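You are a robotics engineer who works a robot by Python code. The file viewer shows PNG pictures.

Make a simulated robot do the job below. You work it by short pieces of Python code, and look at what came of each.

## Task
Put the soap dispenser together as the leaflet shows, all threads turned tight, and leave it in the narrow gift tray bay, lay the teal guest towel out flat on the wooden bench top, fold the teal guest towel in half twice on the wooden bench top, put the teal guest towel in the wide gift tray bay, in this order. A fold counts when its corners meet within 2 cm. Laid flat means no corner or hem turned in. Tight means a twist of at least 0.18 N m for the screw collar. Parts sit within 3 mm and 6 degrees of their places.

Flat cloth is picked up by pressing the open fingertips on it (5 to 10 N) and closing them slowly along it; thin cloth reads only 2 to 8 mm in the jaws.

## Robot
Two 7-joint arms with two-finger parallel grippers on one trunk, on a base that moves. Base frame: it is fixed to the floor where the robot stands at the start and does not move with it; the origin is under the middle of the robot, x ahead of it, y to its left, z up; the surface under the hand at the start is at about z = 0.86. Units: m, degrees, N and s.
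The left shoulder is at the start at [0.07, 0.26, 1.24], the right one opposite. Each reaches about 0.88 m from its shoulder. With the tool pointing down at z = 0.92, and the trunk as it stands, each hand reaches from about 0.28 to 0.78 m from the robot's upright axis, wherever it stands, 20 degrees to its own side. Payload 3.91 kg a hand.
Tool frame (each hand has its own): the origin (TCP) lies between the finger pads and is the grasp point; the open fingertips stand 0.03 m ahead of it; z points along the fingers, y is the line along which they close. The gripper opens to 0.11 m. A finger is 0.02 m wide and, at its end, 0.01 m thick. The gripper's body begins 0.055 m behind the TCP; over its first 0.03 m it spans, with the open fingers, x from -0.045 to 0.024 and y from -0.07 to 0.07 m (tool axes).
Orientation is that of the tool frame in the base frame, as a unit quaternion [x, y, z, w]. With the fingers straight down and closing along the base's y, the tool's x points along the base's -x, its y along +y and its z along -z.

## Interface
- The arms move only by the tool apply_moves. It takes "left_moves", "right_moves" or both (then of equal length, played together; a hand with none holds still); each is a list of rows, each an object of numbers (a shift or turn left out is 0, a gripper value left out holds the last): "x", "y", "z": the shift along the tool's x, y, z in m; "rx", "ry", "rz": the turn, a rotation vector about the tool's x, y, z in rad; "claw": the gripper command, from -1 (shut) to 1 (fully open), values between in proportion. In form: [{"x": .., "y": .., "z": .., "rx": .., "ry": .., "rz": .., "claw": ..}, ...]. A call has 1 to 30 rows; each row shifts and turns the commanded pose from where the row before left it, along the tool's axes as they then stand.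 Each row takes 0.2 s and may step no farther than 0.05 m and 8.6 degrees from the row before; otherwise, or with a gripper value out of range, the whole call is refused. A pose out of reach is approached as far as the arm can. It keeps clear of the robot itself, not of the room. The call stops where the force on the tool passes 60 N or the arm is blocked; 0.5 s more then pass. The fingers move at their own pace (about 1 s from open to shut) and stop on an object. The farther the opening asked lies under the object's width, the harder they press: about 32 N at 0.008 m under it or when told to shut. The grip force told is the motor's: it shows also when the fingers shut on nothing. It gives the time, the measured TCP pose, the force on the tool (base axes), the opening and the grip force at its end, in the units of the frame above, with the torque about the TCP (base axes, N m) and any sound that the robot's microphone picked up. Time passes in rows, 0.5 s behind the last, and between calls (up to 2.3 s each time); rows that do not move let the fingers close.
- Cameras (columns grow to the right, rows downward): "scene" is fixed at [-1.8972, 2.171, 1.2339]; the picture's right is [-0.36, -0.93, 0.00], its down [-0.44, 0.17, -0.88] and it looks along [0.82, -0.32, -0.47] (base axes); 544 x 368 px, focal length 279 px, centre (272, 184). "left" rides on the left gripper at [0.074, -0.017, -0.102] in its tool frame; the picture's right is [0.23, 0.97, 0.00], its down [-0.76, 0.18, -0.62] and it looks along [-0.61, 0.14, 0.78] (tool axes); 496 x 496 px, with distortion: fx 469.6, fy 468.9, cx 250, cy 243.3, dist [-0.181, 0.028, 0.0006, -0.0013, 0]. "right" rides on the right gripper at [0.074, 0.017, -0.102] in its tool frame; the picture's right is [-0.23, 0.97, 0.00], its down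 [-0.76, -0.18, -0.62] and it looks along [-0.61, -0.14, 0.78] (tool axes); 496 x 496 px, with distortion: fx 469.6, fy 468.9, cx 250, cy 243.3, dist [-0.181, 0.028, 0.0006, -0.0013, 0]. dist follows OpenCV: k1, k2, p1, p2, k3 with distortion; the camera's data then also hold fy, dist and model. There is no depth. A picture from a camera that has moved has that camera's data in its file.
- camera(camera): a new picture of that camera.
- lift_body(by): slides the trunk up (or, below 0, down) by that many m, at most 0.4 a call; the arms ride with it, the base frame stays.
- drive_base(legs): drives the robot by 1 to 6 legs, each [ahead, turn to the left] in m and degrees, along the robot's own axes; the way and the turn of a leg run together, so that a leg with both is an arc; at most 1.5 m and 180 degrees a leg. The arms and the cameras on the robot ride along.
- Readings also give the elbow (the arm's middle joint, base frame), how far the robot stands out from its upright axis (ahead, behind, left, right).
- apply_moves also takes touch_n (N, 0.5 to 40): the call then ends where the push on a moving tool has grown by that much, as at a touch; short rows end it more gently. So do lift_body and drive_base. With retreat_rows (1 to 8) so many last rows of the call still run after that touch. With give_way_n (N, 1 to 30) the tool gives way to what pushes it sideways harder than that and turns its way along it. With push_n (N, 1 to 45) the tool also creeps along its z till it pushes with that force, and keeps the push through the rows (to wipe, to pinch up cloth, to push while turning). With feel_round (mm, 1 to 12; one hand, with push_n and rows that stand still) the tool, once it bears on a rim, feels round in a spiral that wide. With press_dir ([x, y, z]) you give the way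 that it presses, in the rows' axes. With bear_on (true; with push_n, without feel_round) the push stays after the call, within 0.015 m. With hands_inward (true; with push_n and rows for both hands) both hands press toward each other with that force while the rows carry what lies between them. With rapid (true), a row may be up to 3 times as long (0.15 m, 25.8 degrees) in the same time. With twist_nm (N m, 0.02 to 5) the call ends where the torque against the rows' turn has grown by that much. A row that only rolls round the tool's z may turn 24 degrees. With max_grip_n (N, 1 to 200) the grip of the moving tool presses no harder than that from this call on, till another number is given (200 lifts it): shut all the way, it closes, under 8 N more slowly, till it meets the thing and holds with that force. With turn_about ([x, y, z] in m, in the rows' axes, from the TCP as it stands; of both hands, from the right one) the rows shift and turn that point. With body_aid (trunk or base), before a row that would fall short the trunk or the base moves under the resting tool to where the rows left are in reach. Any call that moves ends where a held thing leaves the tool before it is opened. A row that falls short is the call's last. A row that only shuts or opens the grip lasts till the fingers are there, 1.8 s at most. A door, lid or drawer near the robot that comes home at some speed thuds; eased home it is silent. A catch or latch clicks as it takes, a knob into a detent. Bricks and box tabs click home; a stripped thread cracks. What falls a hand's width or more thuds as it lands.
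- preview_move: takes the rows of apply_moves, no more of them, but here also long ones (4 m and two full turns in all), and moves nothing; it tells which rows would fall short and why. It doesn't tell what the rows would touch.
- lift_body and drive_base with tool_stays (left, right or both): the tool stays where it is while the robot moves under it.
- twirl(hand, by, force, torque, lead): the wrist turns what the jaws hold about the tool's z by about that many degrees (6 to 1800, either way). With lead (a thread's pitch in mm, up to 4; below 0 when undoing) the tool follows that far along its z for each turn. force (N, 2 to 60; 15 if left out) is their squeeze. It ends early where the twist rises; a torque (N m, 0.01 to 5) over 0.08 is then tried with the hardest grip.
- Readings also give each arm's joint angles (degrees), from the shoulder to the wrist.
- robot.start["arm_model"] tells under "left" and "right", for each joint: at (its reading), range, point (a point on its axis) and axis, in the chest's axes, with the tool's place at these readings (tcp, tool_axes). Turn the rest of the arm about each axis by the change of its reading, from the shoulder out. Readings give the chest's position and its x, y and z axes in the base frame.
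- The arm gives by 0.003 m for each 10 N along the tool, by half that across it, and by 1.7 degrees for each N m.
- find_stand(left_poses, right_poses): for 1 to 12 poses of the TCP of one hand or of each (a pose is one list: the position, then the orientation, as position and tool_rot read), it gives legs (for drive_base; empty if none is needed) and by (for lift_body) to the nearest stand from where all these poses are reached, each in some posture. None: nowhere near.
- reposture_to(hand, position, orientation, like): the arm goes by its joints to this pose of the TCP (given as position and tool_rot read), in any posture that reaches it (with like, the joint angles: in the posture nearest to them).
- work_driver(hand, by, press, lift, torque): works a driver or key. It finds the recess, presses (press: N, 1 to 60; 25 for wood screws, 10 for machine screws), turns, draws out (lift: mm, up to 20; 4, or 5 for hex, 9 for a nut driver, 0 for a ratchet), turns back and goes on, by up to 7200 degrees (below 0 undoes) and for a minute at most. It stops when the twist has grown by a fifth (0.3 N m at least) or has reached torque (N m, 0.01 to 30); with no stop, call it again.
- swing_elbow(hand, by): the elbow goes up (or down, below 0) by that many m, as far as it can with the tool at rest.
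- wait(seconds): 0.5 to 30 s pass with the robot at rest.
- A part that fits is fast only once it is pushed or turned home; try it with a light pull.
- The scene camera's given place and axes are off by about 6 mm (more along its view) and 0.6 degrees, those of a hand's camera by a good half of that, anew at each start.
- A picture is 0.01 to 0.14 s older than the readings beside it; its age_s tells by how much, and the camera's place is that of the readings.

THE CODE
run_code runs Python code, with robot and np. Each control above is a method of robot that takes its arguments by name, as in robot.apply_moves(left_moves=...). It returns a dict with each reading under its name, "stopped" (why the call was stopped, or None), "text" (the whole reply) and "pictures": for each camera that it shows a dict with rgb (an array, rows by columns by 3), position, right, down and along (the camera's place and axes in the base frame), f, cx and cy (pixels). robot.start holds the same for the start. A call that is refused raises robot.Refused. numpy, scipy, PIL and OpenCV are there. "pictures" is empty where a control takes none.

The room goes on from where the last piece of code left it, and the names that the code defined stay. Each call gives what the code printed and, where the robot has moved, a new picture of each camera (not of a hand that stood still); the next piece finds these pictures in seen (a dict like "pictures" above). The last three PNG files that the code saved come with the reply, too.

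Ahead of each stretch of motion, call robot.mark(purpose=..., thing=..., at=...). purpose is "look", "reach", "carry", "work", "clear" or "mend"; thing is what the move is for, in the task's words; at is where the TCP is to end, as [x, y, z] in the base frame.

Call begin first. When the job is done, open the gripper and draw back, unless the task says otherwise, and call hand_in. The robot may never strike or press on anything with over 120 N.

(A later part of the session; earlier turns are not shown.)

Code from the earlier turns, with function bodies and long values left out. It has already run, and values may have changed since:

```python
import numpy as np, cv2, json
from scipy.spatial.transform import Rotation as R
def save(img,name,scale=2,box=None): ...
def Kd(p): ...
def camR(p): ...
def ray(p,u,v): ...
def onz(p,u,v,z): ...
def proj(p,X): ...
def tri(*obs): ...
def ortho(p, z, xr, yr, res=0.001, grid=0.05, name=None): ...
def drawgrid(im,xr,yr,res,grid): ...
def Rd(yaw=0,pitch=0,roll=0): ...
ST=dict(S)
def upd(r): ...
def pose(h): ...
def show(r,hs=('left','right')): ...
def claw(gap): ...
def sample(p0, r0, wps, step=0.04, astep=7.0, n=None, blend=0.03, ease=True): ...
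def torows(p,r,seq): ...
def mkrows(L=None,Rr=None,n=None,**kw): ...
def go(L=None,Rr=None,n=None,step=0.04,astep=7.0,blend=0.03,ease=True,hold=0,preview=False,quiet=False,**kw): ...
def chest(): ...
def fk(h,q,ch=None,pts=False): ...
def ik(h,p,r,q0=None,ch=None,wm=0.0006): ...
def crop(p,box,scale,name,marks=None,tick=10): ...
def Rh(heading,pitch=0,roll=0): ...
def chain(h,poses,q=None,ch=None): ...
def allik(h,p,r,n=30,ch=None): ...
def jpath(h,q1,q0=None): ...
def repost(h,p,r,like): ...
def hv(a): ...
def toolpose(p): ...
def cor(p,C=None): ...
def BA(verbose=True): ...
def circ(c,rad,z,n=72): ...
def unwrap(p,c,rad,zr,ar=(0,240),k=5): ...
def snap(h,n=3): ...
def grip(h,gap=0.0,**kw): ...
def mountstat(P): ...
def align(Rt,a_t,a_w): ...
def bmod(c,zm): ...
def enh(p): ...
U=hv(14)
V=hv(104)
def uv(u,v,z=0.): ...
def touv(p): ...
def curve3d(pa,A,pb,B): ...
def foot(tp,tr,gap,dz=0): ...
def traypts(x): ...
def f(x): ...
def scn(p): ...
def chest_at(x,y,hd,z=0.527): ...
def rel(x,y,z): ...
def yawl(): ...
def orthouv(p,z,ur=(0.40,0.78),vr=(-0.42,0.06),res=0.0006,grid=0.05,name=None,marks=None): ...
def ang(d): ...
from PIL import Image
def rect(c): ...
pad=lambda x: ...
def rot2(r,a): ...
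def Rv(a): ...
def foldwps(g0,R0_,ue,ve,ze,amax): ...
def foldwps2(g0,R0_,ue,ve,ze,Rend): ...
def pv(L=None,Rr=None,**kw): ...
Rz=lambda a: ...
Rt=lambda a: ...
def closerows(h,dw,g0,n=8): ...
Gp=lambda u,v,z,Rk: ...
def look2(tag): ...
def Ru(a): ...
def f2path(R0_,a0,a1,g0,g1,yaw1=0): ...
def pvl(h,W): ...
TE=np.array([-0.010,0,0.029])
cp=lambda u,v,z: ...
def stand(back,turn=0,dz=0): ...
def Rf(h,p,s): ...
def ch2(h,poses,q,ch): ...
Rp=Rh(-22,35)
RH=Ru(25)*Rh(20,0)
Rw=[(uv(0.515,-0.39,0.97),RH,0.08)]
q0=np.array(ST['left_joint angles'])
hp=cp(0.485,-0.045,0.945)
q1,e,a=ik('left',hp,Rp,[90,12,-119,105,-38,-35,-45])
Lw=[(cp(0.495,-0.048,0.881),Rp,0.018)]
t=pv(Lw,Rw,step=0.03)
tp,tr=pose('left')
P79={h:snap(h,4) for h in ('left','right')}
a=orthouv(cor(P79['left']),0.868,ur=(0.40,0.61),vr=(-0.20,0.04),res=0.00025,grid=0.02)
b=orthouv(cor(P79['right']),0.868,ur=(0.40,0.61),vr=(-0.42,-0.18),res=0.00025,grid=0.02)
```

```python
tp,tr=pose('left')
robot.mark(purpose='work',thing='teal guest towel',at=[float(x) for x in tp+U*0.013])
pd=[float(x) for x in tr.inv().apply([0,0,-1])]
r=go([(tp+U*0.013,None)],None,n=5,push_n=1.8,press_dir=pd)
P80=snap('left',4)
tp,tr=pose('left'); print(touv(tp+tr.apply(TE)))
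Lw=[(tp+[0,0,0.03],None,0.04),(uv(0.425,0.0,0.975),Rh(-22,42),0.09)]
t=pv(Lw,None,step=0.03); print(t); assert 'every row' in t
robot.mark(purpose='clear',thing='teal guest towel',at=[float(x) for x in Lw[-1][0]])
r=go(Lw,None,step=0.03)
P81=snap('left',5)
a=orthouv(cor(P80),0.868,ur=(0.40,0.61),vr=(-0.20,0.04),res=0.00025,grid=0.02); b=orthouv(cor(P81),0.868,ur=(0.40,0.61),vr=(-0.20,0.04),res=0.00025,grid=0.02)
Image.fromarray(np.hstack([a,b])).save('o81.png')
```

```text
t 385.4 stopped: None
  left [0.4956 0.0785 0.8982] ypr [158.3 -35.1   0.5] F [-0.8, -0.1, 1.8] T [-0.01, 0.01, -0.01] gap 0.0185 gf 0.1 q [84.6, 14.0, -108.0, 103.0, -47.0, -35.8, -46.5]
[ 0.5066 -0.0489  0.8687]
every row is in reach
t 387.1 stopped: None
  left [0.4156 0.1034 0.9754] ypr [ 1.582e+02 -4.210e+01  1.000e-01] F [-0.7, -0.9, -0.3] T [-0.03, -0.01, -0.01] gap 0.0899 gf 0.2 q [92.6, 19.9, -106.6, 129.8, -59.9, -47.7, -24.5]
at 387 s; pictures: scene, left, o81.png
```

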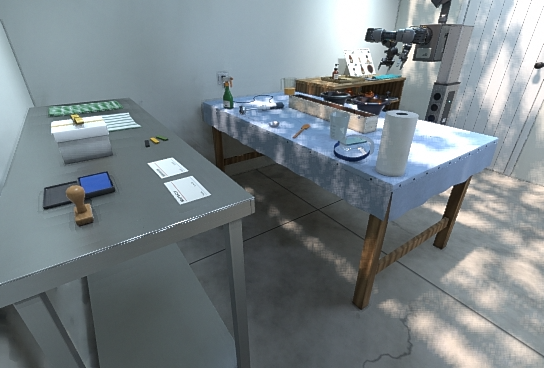

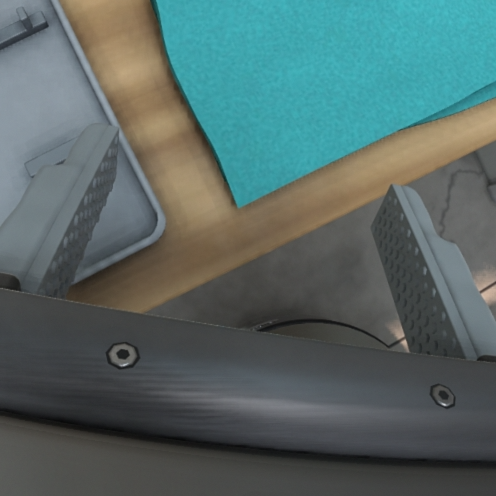

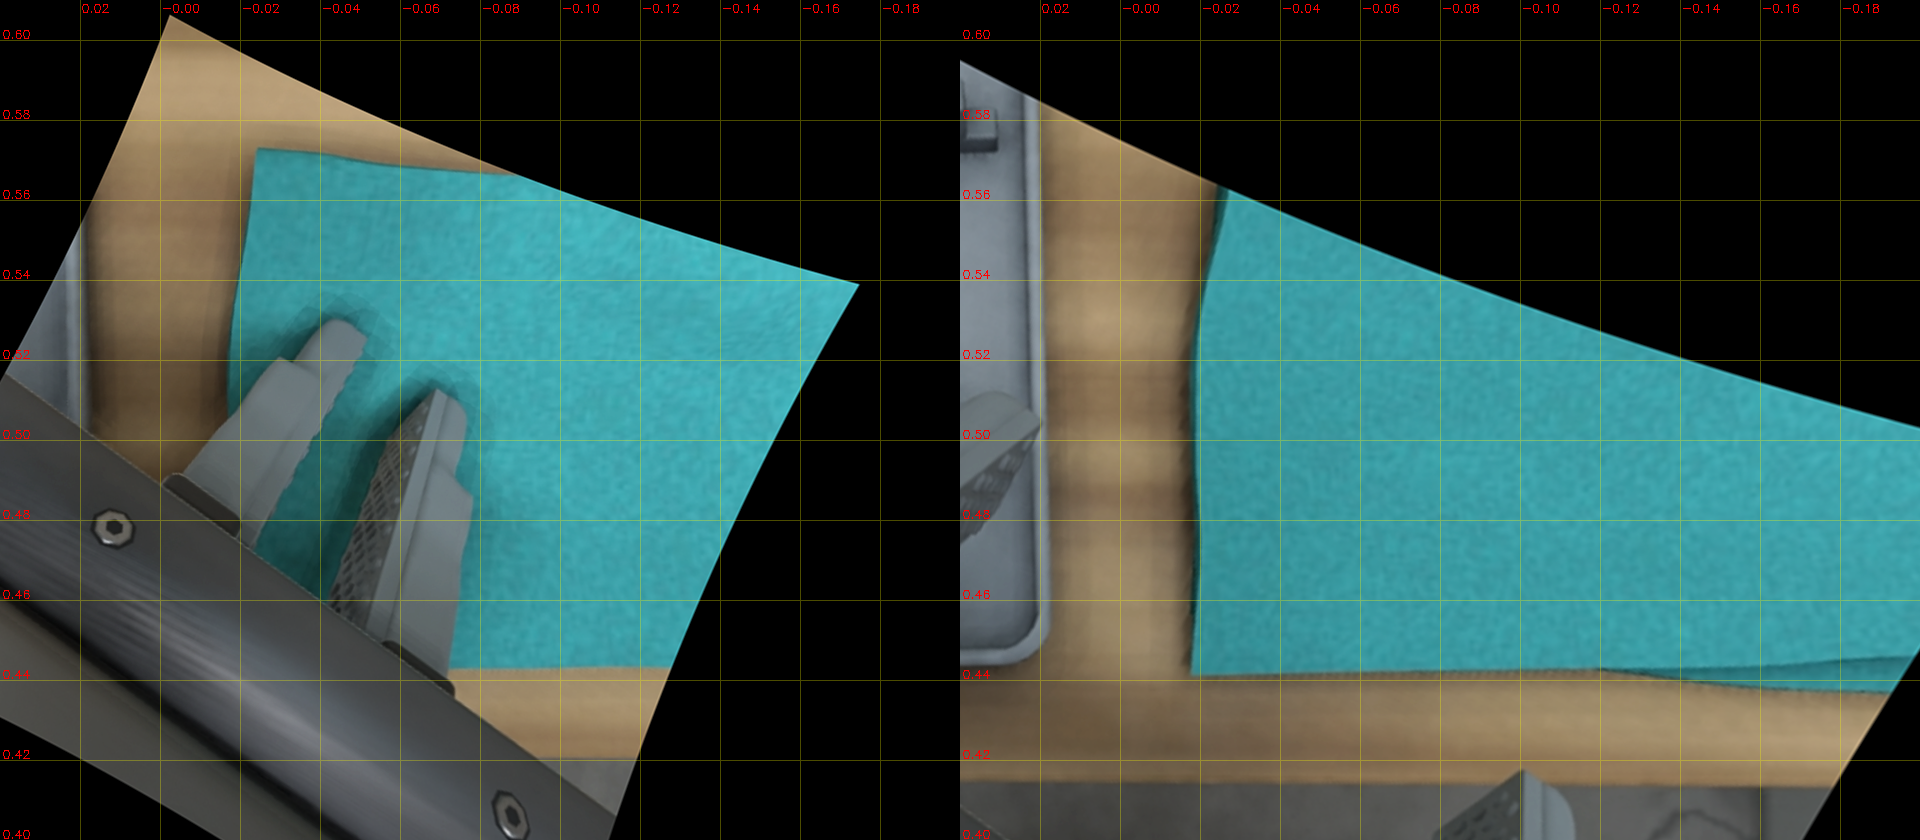

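```python
P81=snap('left',12)
im=crop(P81,(170,90,330,230),9,None,tick=10)
im=np.clip((im.astype(float)/255)**0.7*255,0,255).astype(np.uint8)
Image.fromarray(im).save('c81.png'); print(touv(P81['position']))
```

```text
[0.4274 0.0211 1.1013]
at 387 s; pictures: c81.png
```

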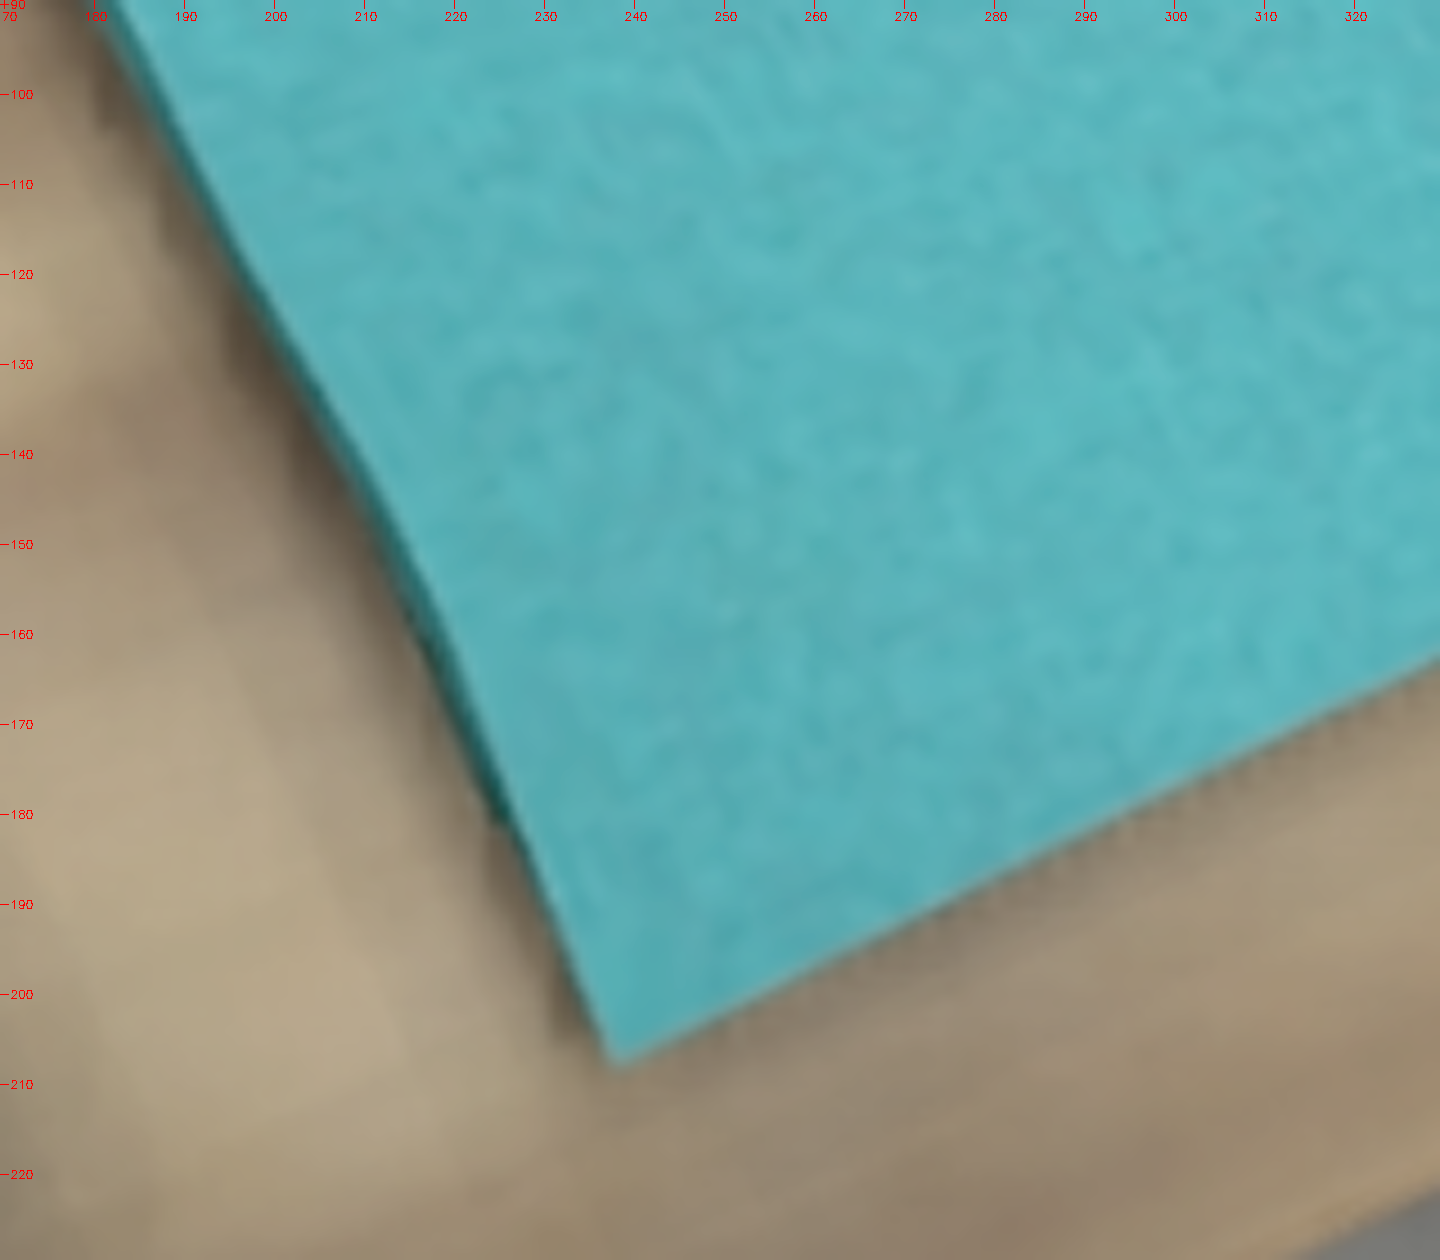

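```python
print(touv(onz(cor(P81),224,181,0.8615)),touv(onz(cor(P81),238,208,0.869)))
Rq=Rh(12,0)
Lw=[(uv(0.424,-0.038,0.925),Rq,0.016),(uv(0.425,-0.039,0.8925),Rq,0.016)]
L2=[(uv(0.4455,-0.039,0.8920),Rq)]
t=pv(Lw+L2,None,step=0.025); print(t); assert 'every row' in t
robot.mark(purpose='reach',thing='teal guest towel',at=[float(x) for x in Lw[-1][0]])
r=go(Lw,None,step=0.025,blend=0.015)
robot.mark(purpose='work',thing='teal guest towel',at=[float(x) for x in L2[-1][0]])
r=go(L2,None,n=5)
P82=snap('left',4)
print(touv(pose('left')[0]))
crop(P82,(60,0,440,300),3.6,'c82.png',tick=20);
```

```text
[ 0.4576 -0.0184  0.8615] [ 0.4412 -0.0175  0.869 ]
every row is in reach
t 389.5 stopped: None
  left [0.4188 0.064  0.8897] ypr [-168.1   -0.    -0.3] F [-0.3, -0.2, 0.6] T [-0.03, 0.01, -0.02] gap 0.0157 gf 0.1 q [92.0, -0.9, -111.4, 93.1, -68.9, 1.0, 2.8]
t 391.0 stopped: None
  left [0.4416 0.0712 0.893 ] ypr [-167.9    0.3   -0.2] F [-0.1, 0.5, 0.5] T [-0.04, -0.01, -0.01] gap 0.0157 gf 0.1 q [92.3, -0.8, -111.8, 88.0, -68.4, 3.4, -2.2]
[ 0.4457 -0.0377  0.893 ]
at 391 s; pictures: scene, left, c82.png
```

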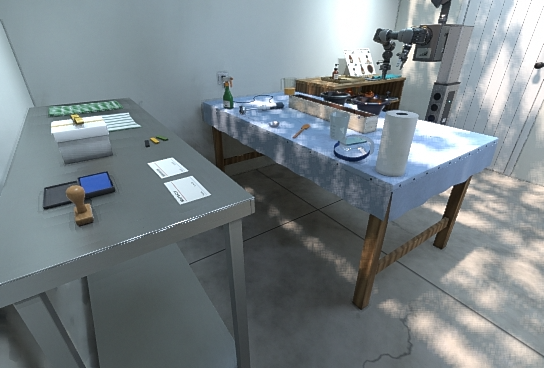

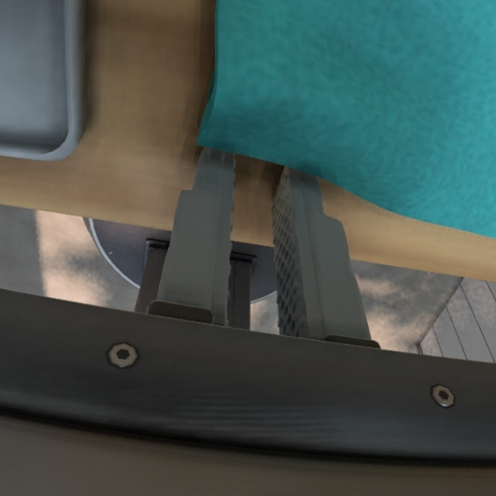

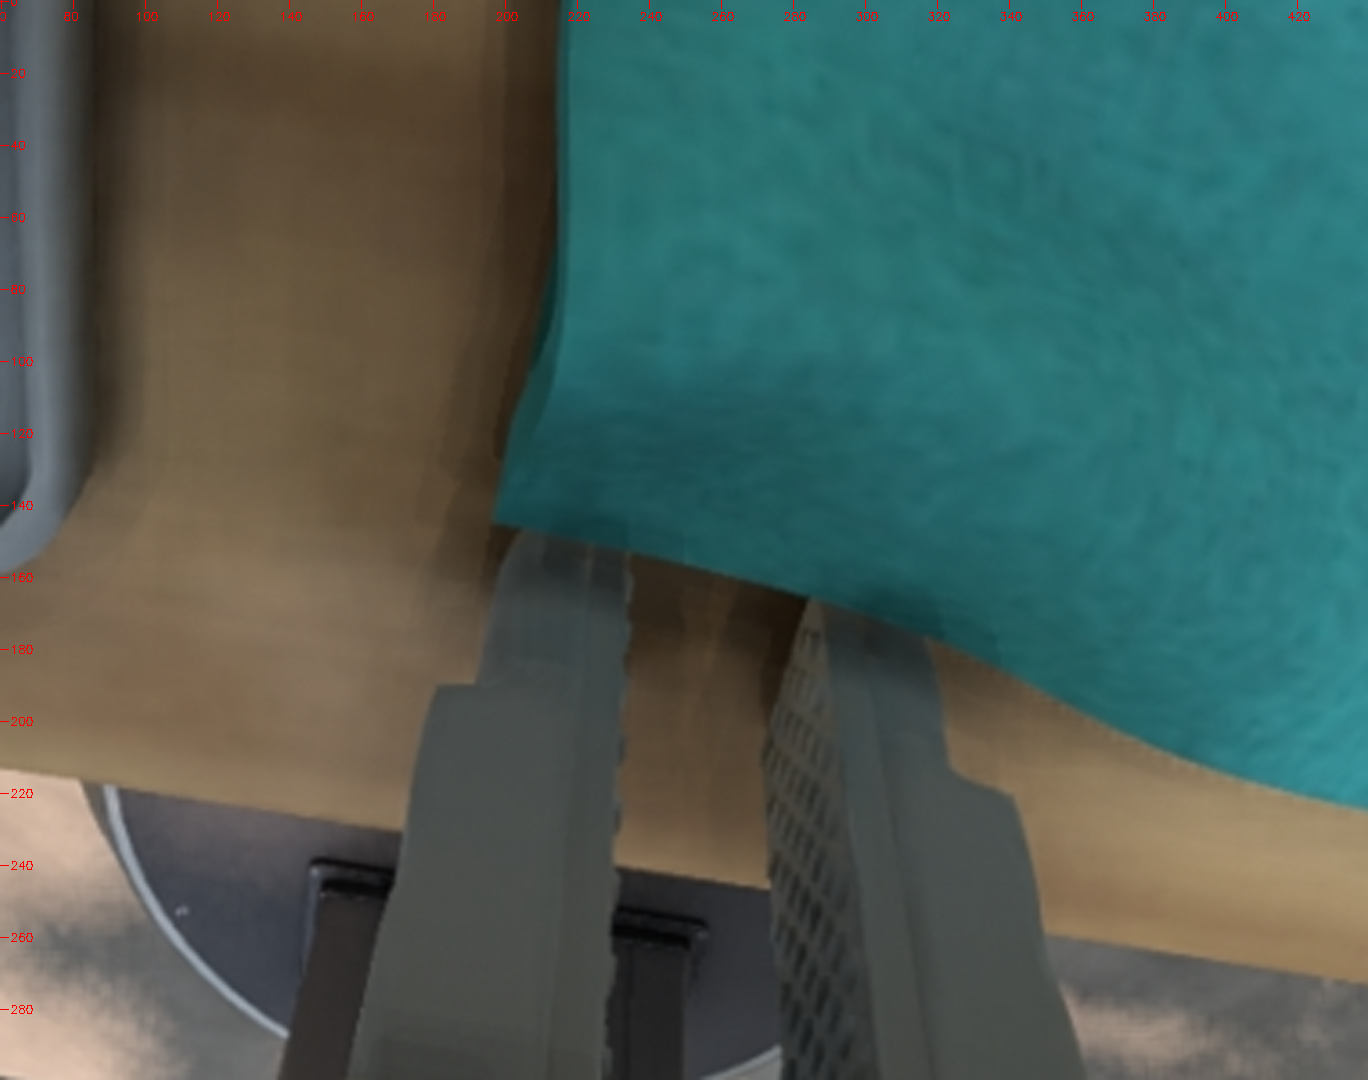

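```python
tp=pose('left')[0]
Lw=[(tp-U*0.015+[0,0,0.012],None,0.03),(uv(0.385,0.03,0.965),Rh(-22,48),0.10)]
t=pv(Lw,None,step=0.03); print(t); assert 'every row' in t
robot.mark(purpose='clear',thing='teal guest towel',at=[float(x) for x in Lw[-1][0]])
r=go(Lw,None,step=0.03,blend=0.015)
P83=snap('left',8)
im=crop(P83,(120,0,440,220),5,'c83.png',tick=10)
orthouv(cor(P83),0.868,ur=(0.40,0.61),vr=(-0.20,0.04),res=0.00025,grid=0.02,name='o83.png');
```

```text
every row is in reach
t 393.7 stopped: None
  left [0.3667 0.1207 0.9647] ypr [157.8 -48.1  -0.2] F [0.5, 0.7, 0.0] T [0.02, 0.01, -0.04] gap 0.0996 gf 0.0 q [89.4, 21.5, -111.9, 140.4, -61.8, -64.5, -18.3]
at 394 s; pictures: scene, left, c83.png, o83.png
```

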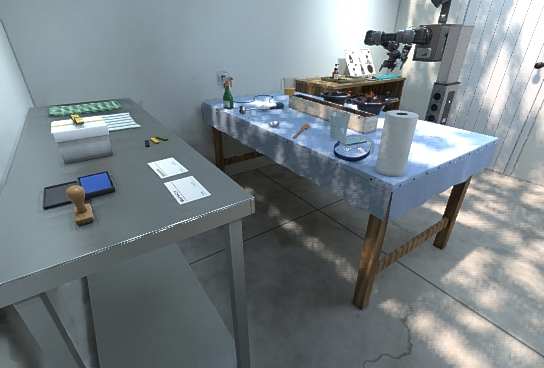

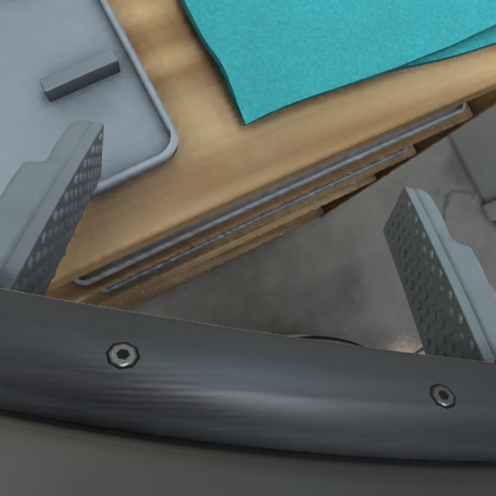

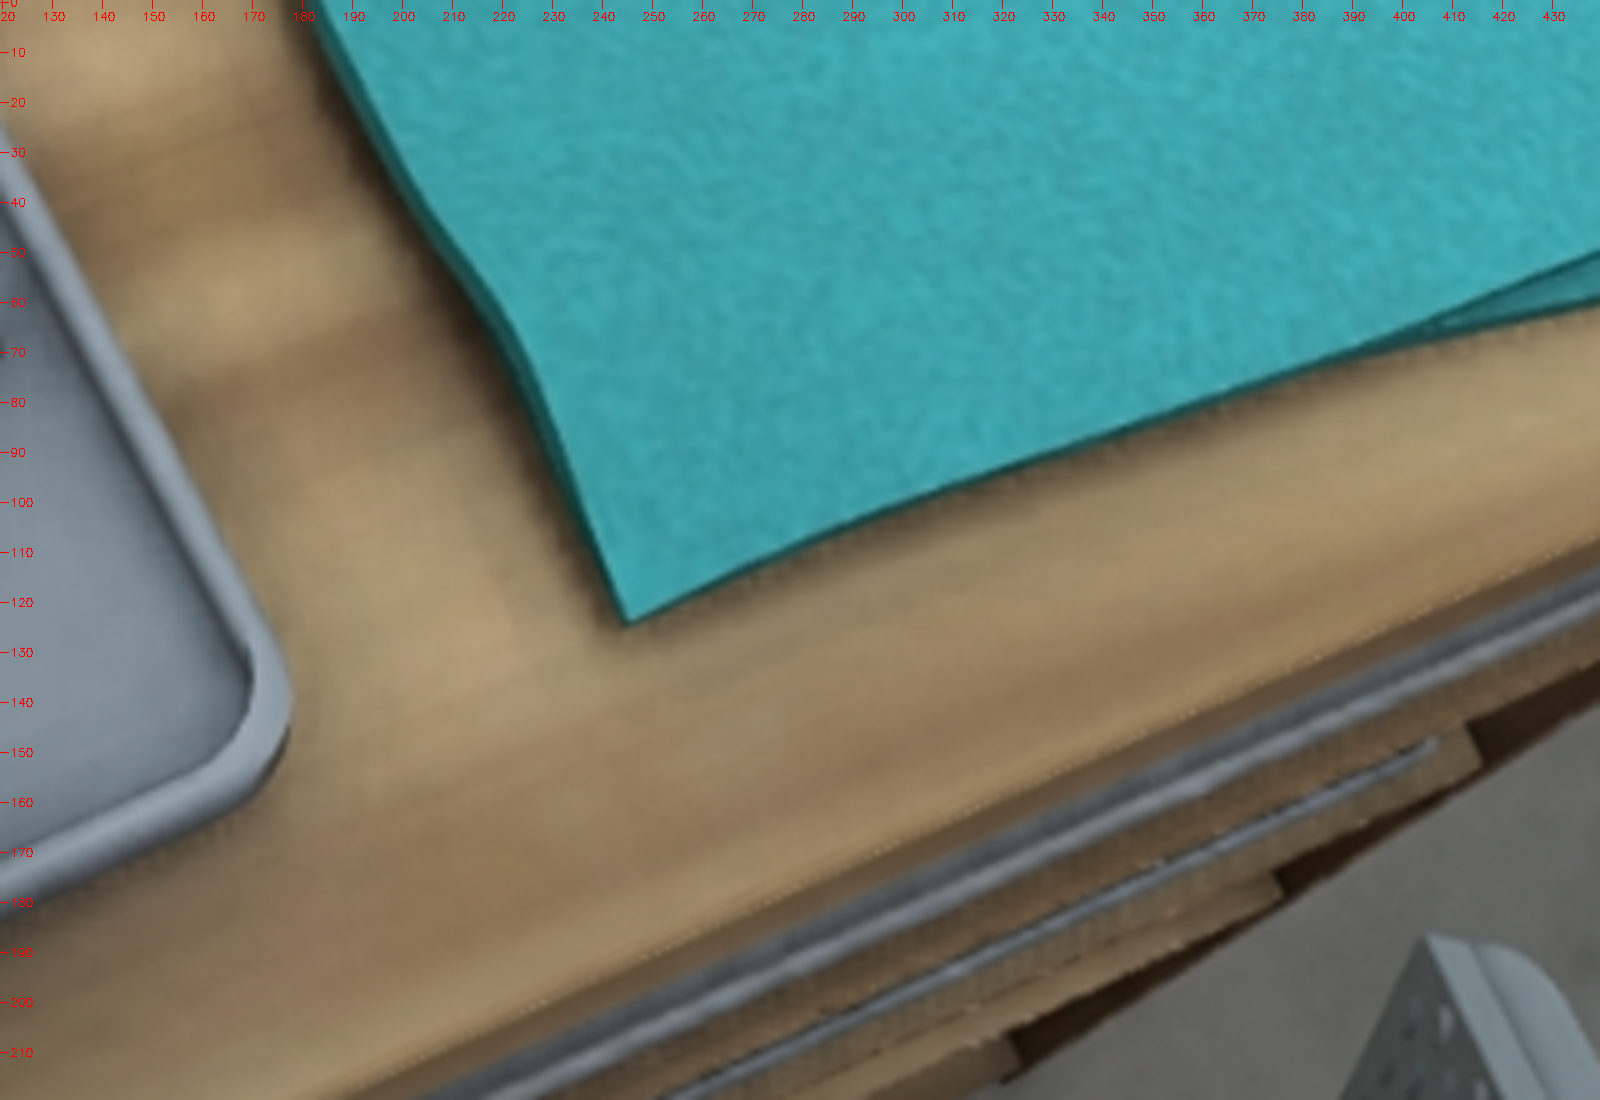

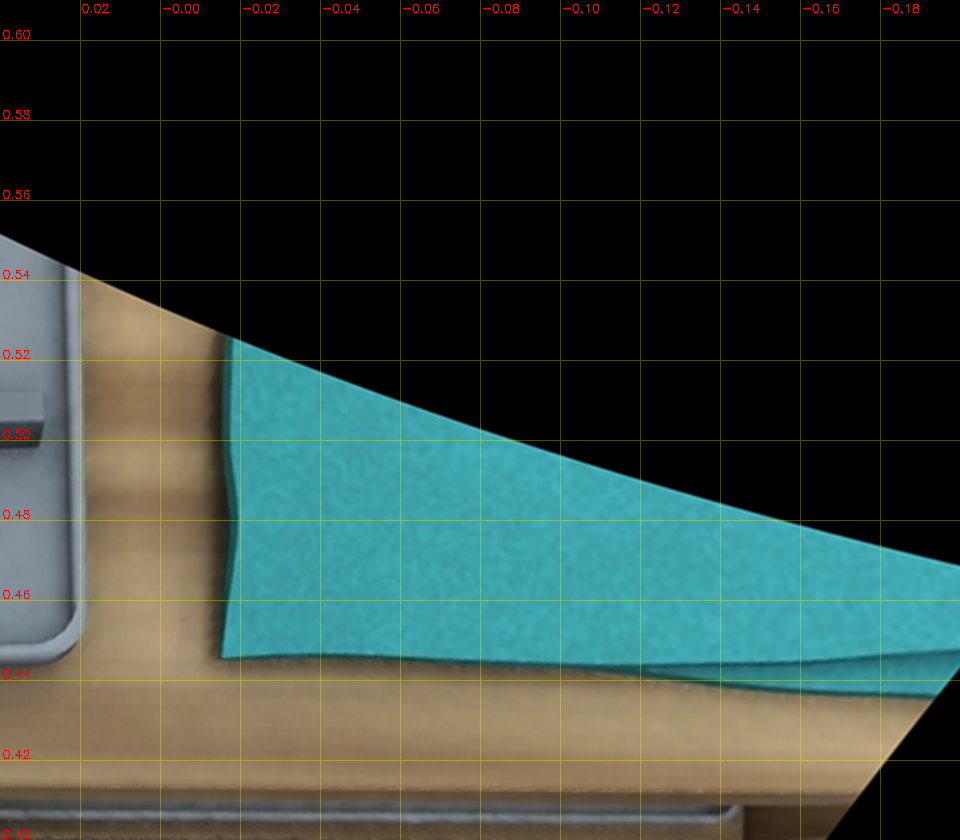

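```python
HD2=19
def Rt2(a,hd=HD2): 
    ax=np.r_[hv(hd)[:2],0]; return R.from_rotvec(ax*np.radians(a))*Rh(hd,0)
def tipof(Rk,gap,upper):   # offset from TCP to the pad edge of the upper (left) or lower (right) fingertip
    y=Rk.apply([0,1,0]); s=np.sign(y@V+y[2])*(1 if upper else -1)
    return Rk.apply([0,s*gap/2,0.029])
R45,R60=Rt2(45),Rt2(58)
up=lambda u,v,z,Rk,g:(uv(u,v,z)-tipof(Rk,g,True),Rk,g)
lo=lambda u,v,z,Rk,g:(uv(u,v,z)-tipof(Rk,g,False),Rk,g)
W0=[up(0.517,-0.345,0.915,R45,0.095),up(0.517,-0.340,0.879,R45,0.095)]
W1=[up(0.517,-0.340,0.869,R45,0.095),up(0.517,-0.395,0.869,R45,0.095)]
W2=[lo(0.52,-0.41,0.835,R60,0.05),lo(0.52,-0.398,0.85,R60,0.03),lo(0.52,-0.398,0.866,R60,0.008)]
def f2(g0,g1,a0,a1,hd1):
    W=[]
    for f,z,fa in ((0.06,0.90,0.05),(0.28,0.975,0.33),(0.52,1.005,0.62),(0.78,0.955,0.88),(1,g1[2],1)):
        Rk=Rt2(a0+(a1-a0)*fa,HD2+(hd1-HD2)*f)
        W.append((uv(g0[0]+(g1[0]-g0[0])*f,g0[1]+(g1[1]-g0[1])*f,z)-Rk.apply([0,0,0.029]),Rk))
    return W
for w in W0+W1+W2: print(np.round(touv(w[0]),3),'lower tip',np.round(touv(w[0]+tipof(w[1],w[2],False)),3),'upper',np.round(touv(w[0]+tipof(w[1],w[2],True)),3))
for a1 in (-15,-22,-28):
    print(a1,pvl('right',W0+W1+W2+f2((0.52,-0.398),(0.51,-0.10,0.888),58,a1,12))[:200])
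```

```text
[ 0.522 -0.399  0.902] lower tip [ 0.523 -0.412  0.848] upper [ 0.517 -0.345  0.915]
[ 0.522 -0.394  0.866] lower tip [ 0.523 -0.407  0.812] upper [ 0.517 -0.34   0.879]
[ 0.522 -0.394  0.856] lower tip [ 0.523 -0.407  0.802] upper [ 0.517 -0.34   0.869]
[ 0.522 -0.449  0.856] lower tip [ 0.523 -0.462  0.802] upper [ 0.517 -0.395  0.869]
[ 0.521 -0.421  0.872] lower tip [ 0.52  -0.41   0.835] upper [ 0.518 -0.384  0.877]
[ 0.522 -0.415  0.878] lower tip [ 0.52  -0.398  0.85 ] upper [ 0.519 -0.382  0.875]
[ 0.522 -0.42   0.885] lower tip [ 0.52  -0.398  0.866] upper [ 0.52  -0.394  0.873]
-15 every row is in reach
-22 every row is in reach
-28 right hand would fall short: row 12 (row 12: joint 2, 5 at its end (1 is at the shoulder); short by 0.01 m and 1.0 degrees; the last pose is in reach with the trunk moved by 0.1 m; with body_aid the r
at 394 s; pictures: scene
```

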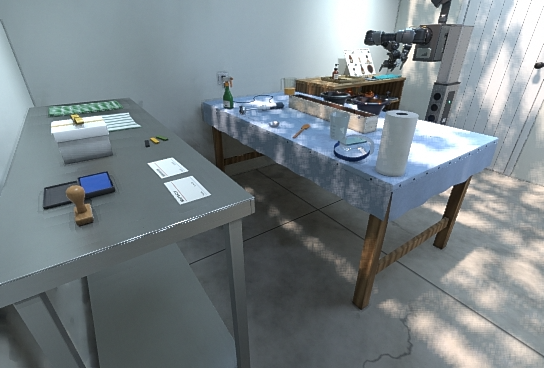

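```python
g=0.106
W0=[up(0.517,-0.335,0.915,R45,g),up(0.517,-0.330,0.880,R45,g)]
print([np.round(touv(w[0]+tipof(w[1],w[2],False)),3) for w in W0])
t=pv(None,W0,step=0.025); assert 'every row' in t
robot.mark(purpose='reach',thing='teal guest towel',at=[float(x) for x in W0[-1][0]])
r=go(None,W0,step=0.025,blend=0.015)
r=go(None,[up(0.517,-0.330,0.864,R45,g)],n=4,ease=False,touch_n=2)
tp,tr=pose('right'); print(touv(tp+tipof(tr,g,True)),touv(tp+tipof(tr,g,False)))
if r['stopped'] and touv(tp+tipof(tr,g,True))[2]<0.874:
    robot.mark(purpose='work',thing='teal guest towel',at=[float(x) for x in tp-V*0.055])
    r=go(None,[(tp-V*0.055,None)],n=9,push_n=2.5,press_dir=[float(x) for x in tr.inv().apply([0,0,-1])])
    tp,tr=pose('right'); print(touv(tp+tipof(tr,g,True)),touv(tp+tipof(tr,g,False)))
P84={h:snap(h,4) for h in ('left','right')}
Image.fromarray(np.hstack([P84[h]['rgb'][:380] for h in ['left','right']])).resize((1984,760),Image.LANCZOS).save('p84.png')
a=orthouv(cor(P84['left']),0.868,ur=(0.40,0.61),vr=(-0.24,0.0),res=0.00025,grid=0.02); b=orthouv(cor(P84['right']),0.868,ur=(0.40,0.61),vr=(-0.46,-0.22),res=0.00025,grid=0.02)
Image.fromarray(np.hstack([a,b])).save('o84.png')
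```

```text
[array([ 0.524, -0.41 ,  0.84 ]), array([ 0.524, -0.405,  0.805])]
t 395.3 stopped: None
  right [ 0.5977 -0.2518  0.8638] ypr [-160.9   -0.2  -45. ] F [0.4, -0.5, 0.5] T [-0.02, 0.0, -0.01] gap 0.1058 gf 0.0 q [75.4, 43.4, -99.8, 57.7, -58.0, 45.6, -76.7]
t 396.8 stopped: stopped in row 4 (right hand): the force on the tool changed by as much as was asked; the commanded pose now lies on the row's line, as far along as the tool got
  right [ 0.6012 -0.2492  0.8504] ypr [-161.    -0.2  -45.1] F [0.5, -0.4, 1.6] T [0.12, 0.02, 0.04] gap 0.1059 gf 0.7 q [74.5, 41.3, -101.1, 53.9, -56.9, 47.4, -77.6]
[ 0.518  -0.3295  0.8675] [ 0.5247 -0.404   0.7924]
t 399.1 stopped: None
  right [ 0.6149 -0.3041  0.8508] ypr [-161.1    0.2  -45. ] F [-1.2, 1.0, 2.7] T [0.16, 0.04, 0.02] gap 0.1065 gf 1.1 q [77.2, 39.0, -114.0, 41.6, -55.9, 61.1, -83.8]
[ 0.5182 -0.386   0.8678] [ 0.5244 -0.4608  0.7928]
at 399 s; pictures: scene, right, p84.png, o84.png
```

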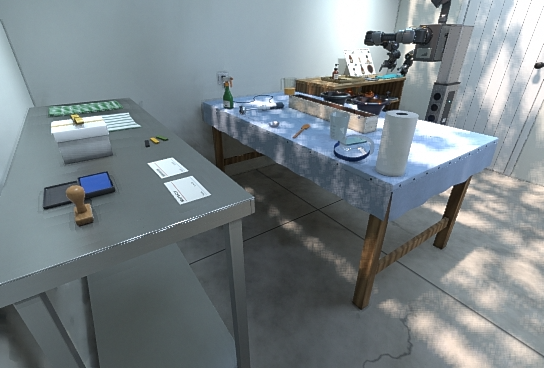

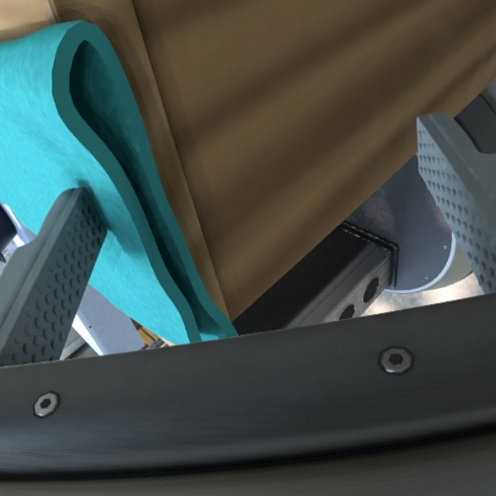

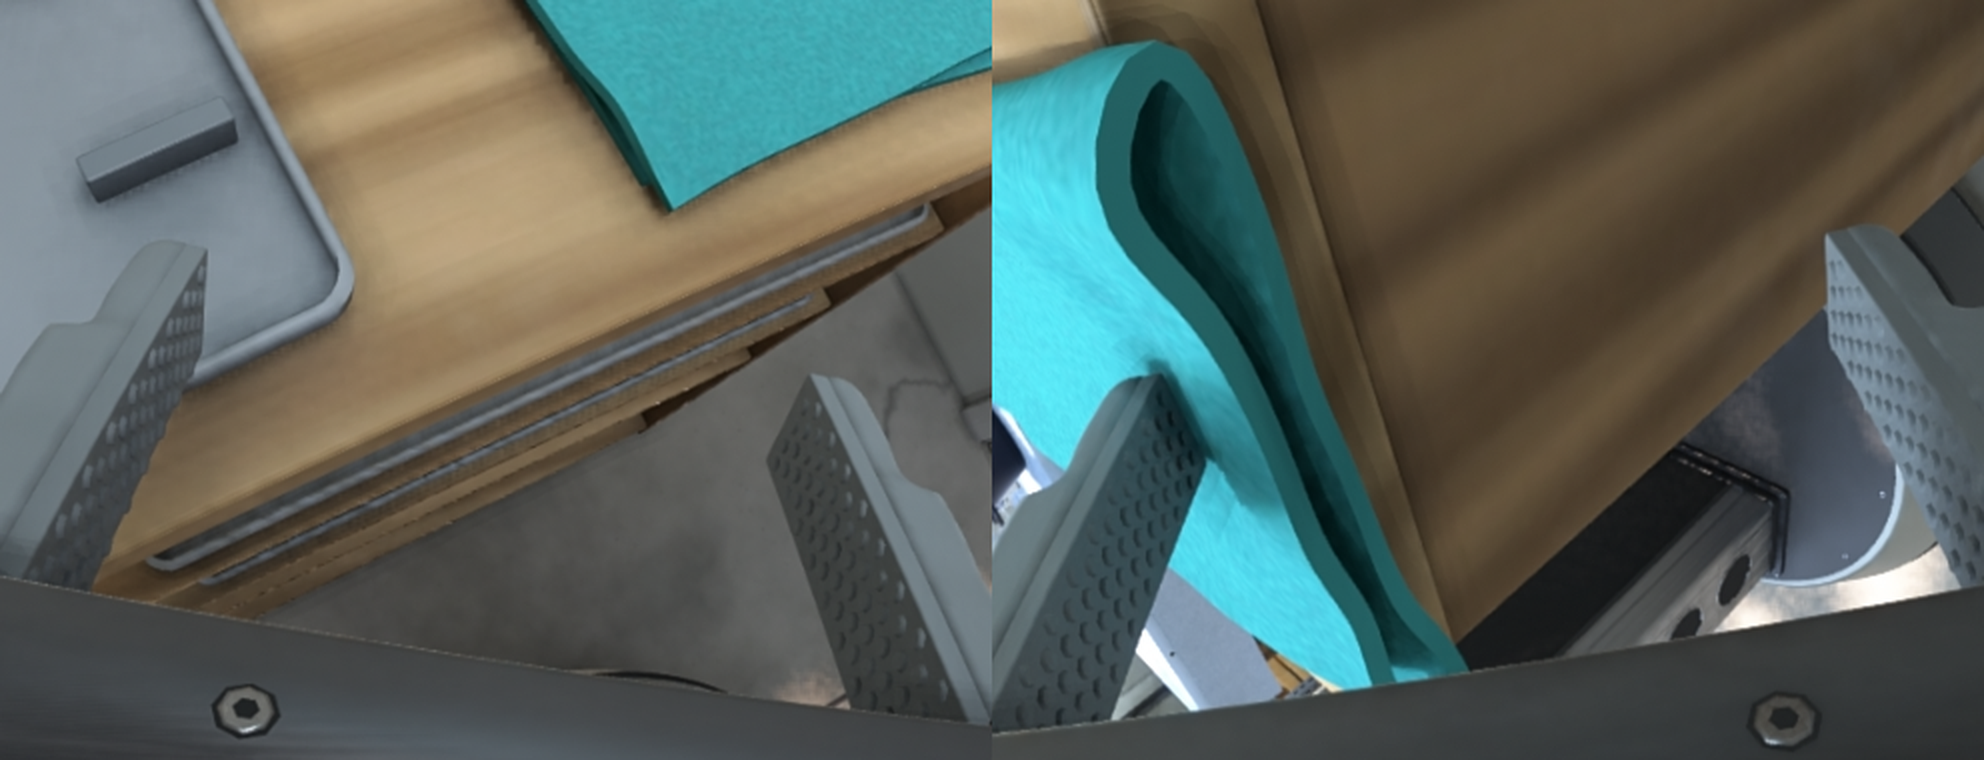

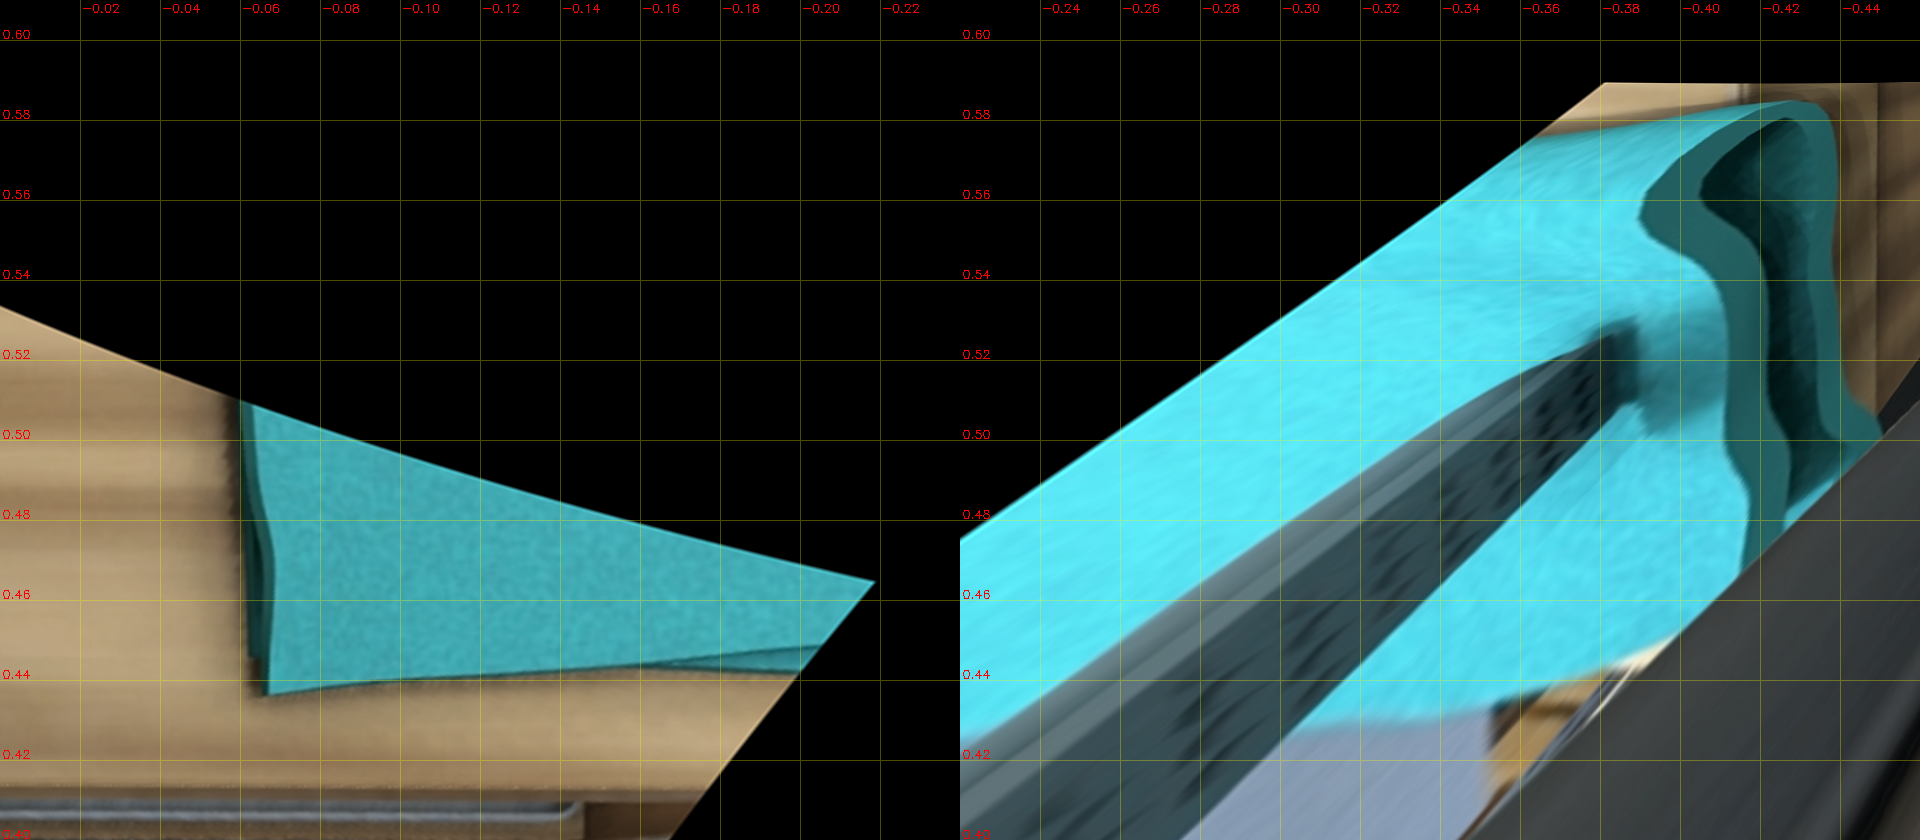

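```python
def seqrows(h,keys,ns,mk):
    # keys: list of parameter tuples, ns: rows per segment, mk: params -> (pos,rot,gap)
    seq=[]
    for k0,k1,n in zip(keys[:-1],keys[1:],ns):
        for s in np.linspace(0,1,n+1)[1:]: seq.append(mk(*(np.array(k0)*(1-s)+np.array(k1)*s)))
    return torows(*pose(h),seq),seq
tp,tr=pose('right'); l0=touv(tp+tipof(tr,0.106,False))
mk=lambda u,v,z,a,g:lo(u,v,z,Rt2(a),g)
keys=[(l0[0],l0[1],l0[2],45,0.106),(0.524,-0.452,0.806,47,0.102),(0.521,-0.399,0.838,58,0.052),(0.520,-0.398,0.856,58,0.028),(0.520,-0.398,0.865,58,0.010)]
rows,seq=seqrows('right',keys,[1,5,3,2],mk)
for p_,R_,g_ in seq: print(np.round(touv(p_+tipof(R_,g_,True)),3),np.round(touv(p_+tipof(R_,g_,False)),3),round(g_,3))
rows+=[dict(claw=-1.0)]
t=robot.preview_move(right_moves=rows)['text']; print(t); assert 'every row' in t
robot.mark(purpose='reach',thing='teal guest towel',at=[float(x) for x in seq[-1][0]])
r=upd(robot.apply_moves(right_moves=rows)); show(r,['right'])
P85=snap('right',4); crop(P85,(40,0,460,380),3.2,'c85.png',tick=20);
```

```text
[ 0.518 -0.383  0.881] [ 0.524 -0.452  0.806] 0.102
[ 0.518 -0.382  0.882] [ 0.523 -0.441  0.812] 0.092
[ 0.518 -0.38   0.883] [ 0.523 -0.431  0.819] 0.082
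[ 0.518 -0.378  0.883] [ 0.522 -0.42   0.825] 0.072
[ 0.519 -0.375  0.883] [ 0.522 -0.41   0.832] 0.062
[ 0.519 -0.372  0.882] [ 0.521 -0.399  0.838] 0.052
[ 0.519 -0.375  0.881] [ 0.521 -0.399  0.844] 0.044
[ 0.519 -0.379  0.88 ] [ 0.52  -0.398  0.85 ] 0.036
[ 0.519 -0.383  0.88 ] [ 0.52  -0.398  0.856] 0.028
[ 0.519 -0.388  0.877] [ 0.52  -0.398  0.86 ] 0.019
[ 0.52  -0.393  0.874] [ 0.52  -0.398  0.865] 0.01
every row is in reach
t 402.2 stopped: None
  right [ 0.608  -0.28    0.8843] ypr [-161.1   -0.3  -57.9] F [-0.4, 0.6, 0.4] T [-0.01, 0.05, -0.02] gap 0.0057 gf 25.4 q [76.9, 39.7, -112.5, 41.9, -54.1, 72.9, -82.3]
at 402 s; pictures: scene, right, c85.png
```

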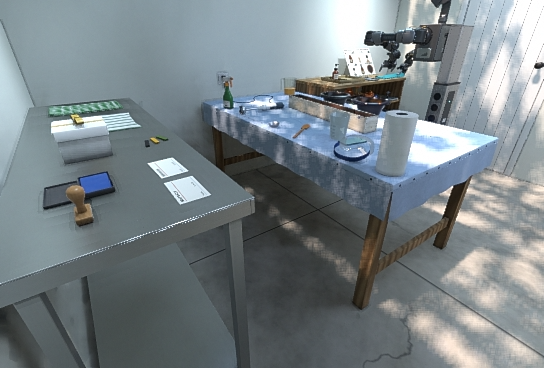

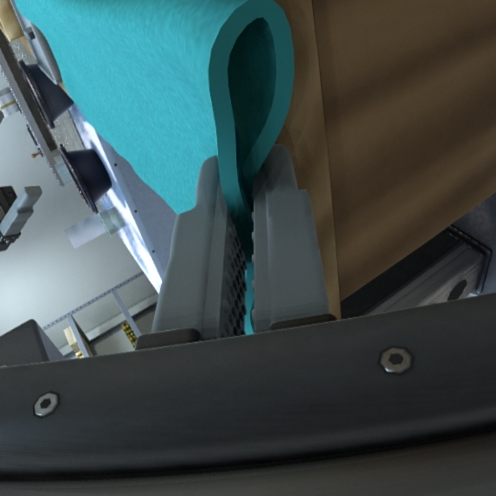

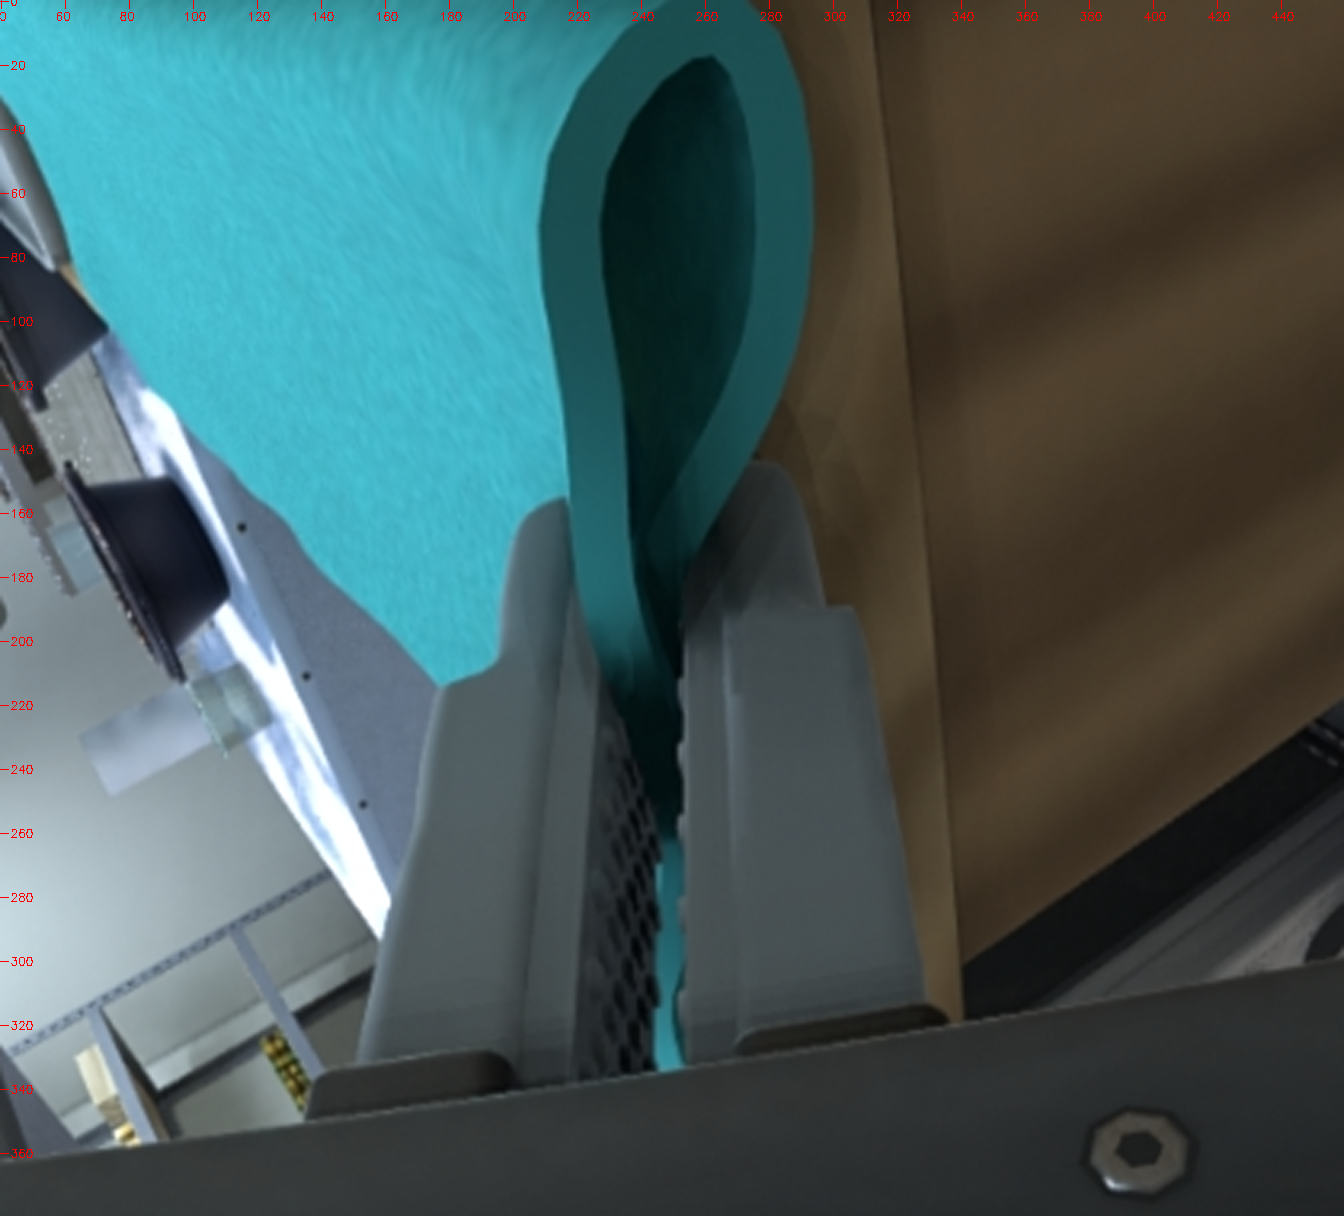

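```python
p=cor(P85); tp,tr=pose('right')
def ontool(p,u,v,axis,val,tp,tr):
    o=tr.inv().apply(np.array(p['position'])-tp); d=tr.inv().apply(ray(p,u,v)); s=(val-o[axis])/d[axis]; return o+s*d
for uv_ in ((238,195),(240,205),(243,215)):
    print(uv_,ontool(p,*uv_,0,0.010,tp,tr))
for z in (0.0,0.005,0.01): print(z,ontool(p,262,-3,2,z,tp,tr),ontool(p,261,17,2,z,tp,tr))
m=proj(p,tp+tr.apply(np.array([[x,0,z] for x in (-0.01,0.01) for z in (0.029,0.02,0.01,0.0,-0.01)])))
print(np.round(m))
crop(enh(P85),(190,130,310,300),8,'c85.png',marks=m,tick=10);
```

```text
(238, 195) [ 0.01       -0.00143412  0.00311333]
(240, 205) [ 0.01       -0.00079027 -0.00181432]
(243, 215) [ 1.00000000e-02  6.71792714e-05 -6.50985859e-03]
0.0 [0.05721431 0.01558531 0.        ] [0.05329684 0.01448192 0.        ]
0.005 [0.05636911 0.01549268 0.005     ] [0.05225762 0.01433463 0.005     ]
0.01 [0.05552391 0.01540005 0.01      ] [0.05121839 0.01418735 0.01      ]
[[259. 201.]
 [259. 217.]
 [260. 236.]
 [260. 258.]
 [261. 282.]
 [245. 149.]
 [244. 163.]
 [244. 180.]
 [243. 200.]
 [243. 223.]]
at 402 s; pictures: c85.png
```

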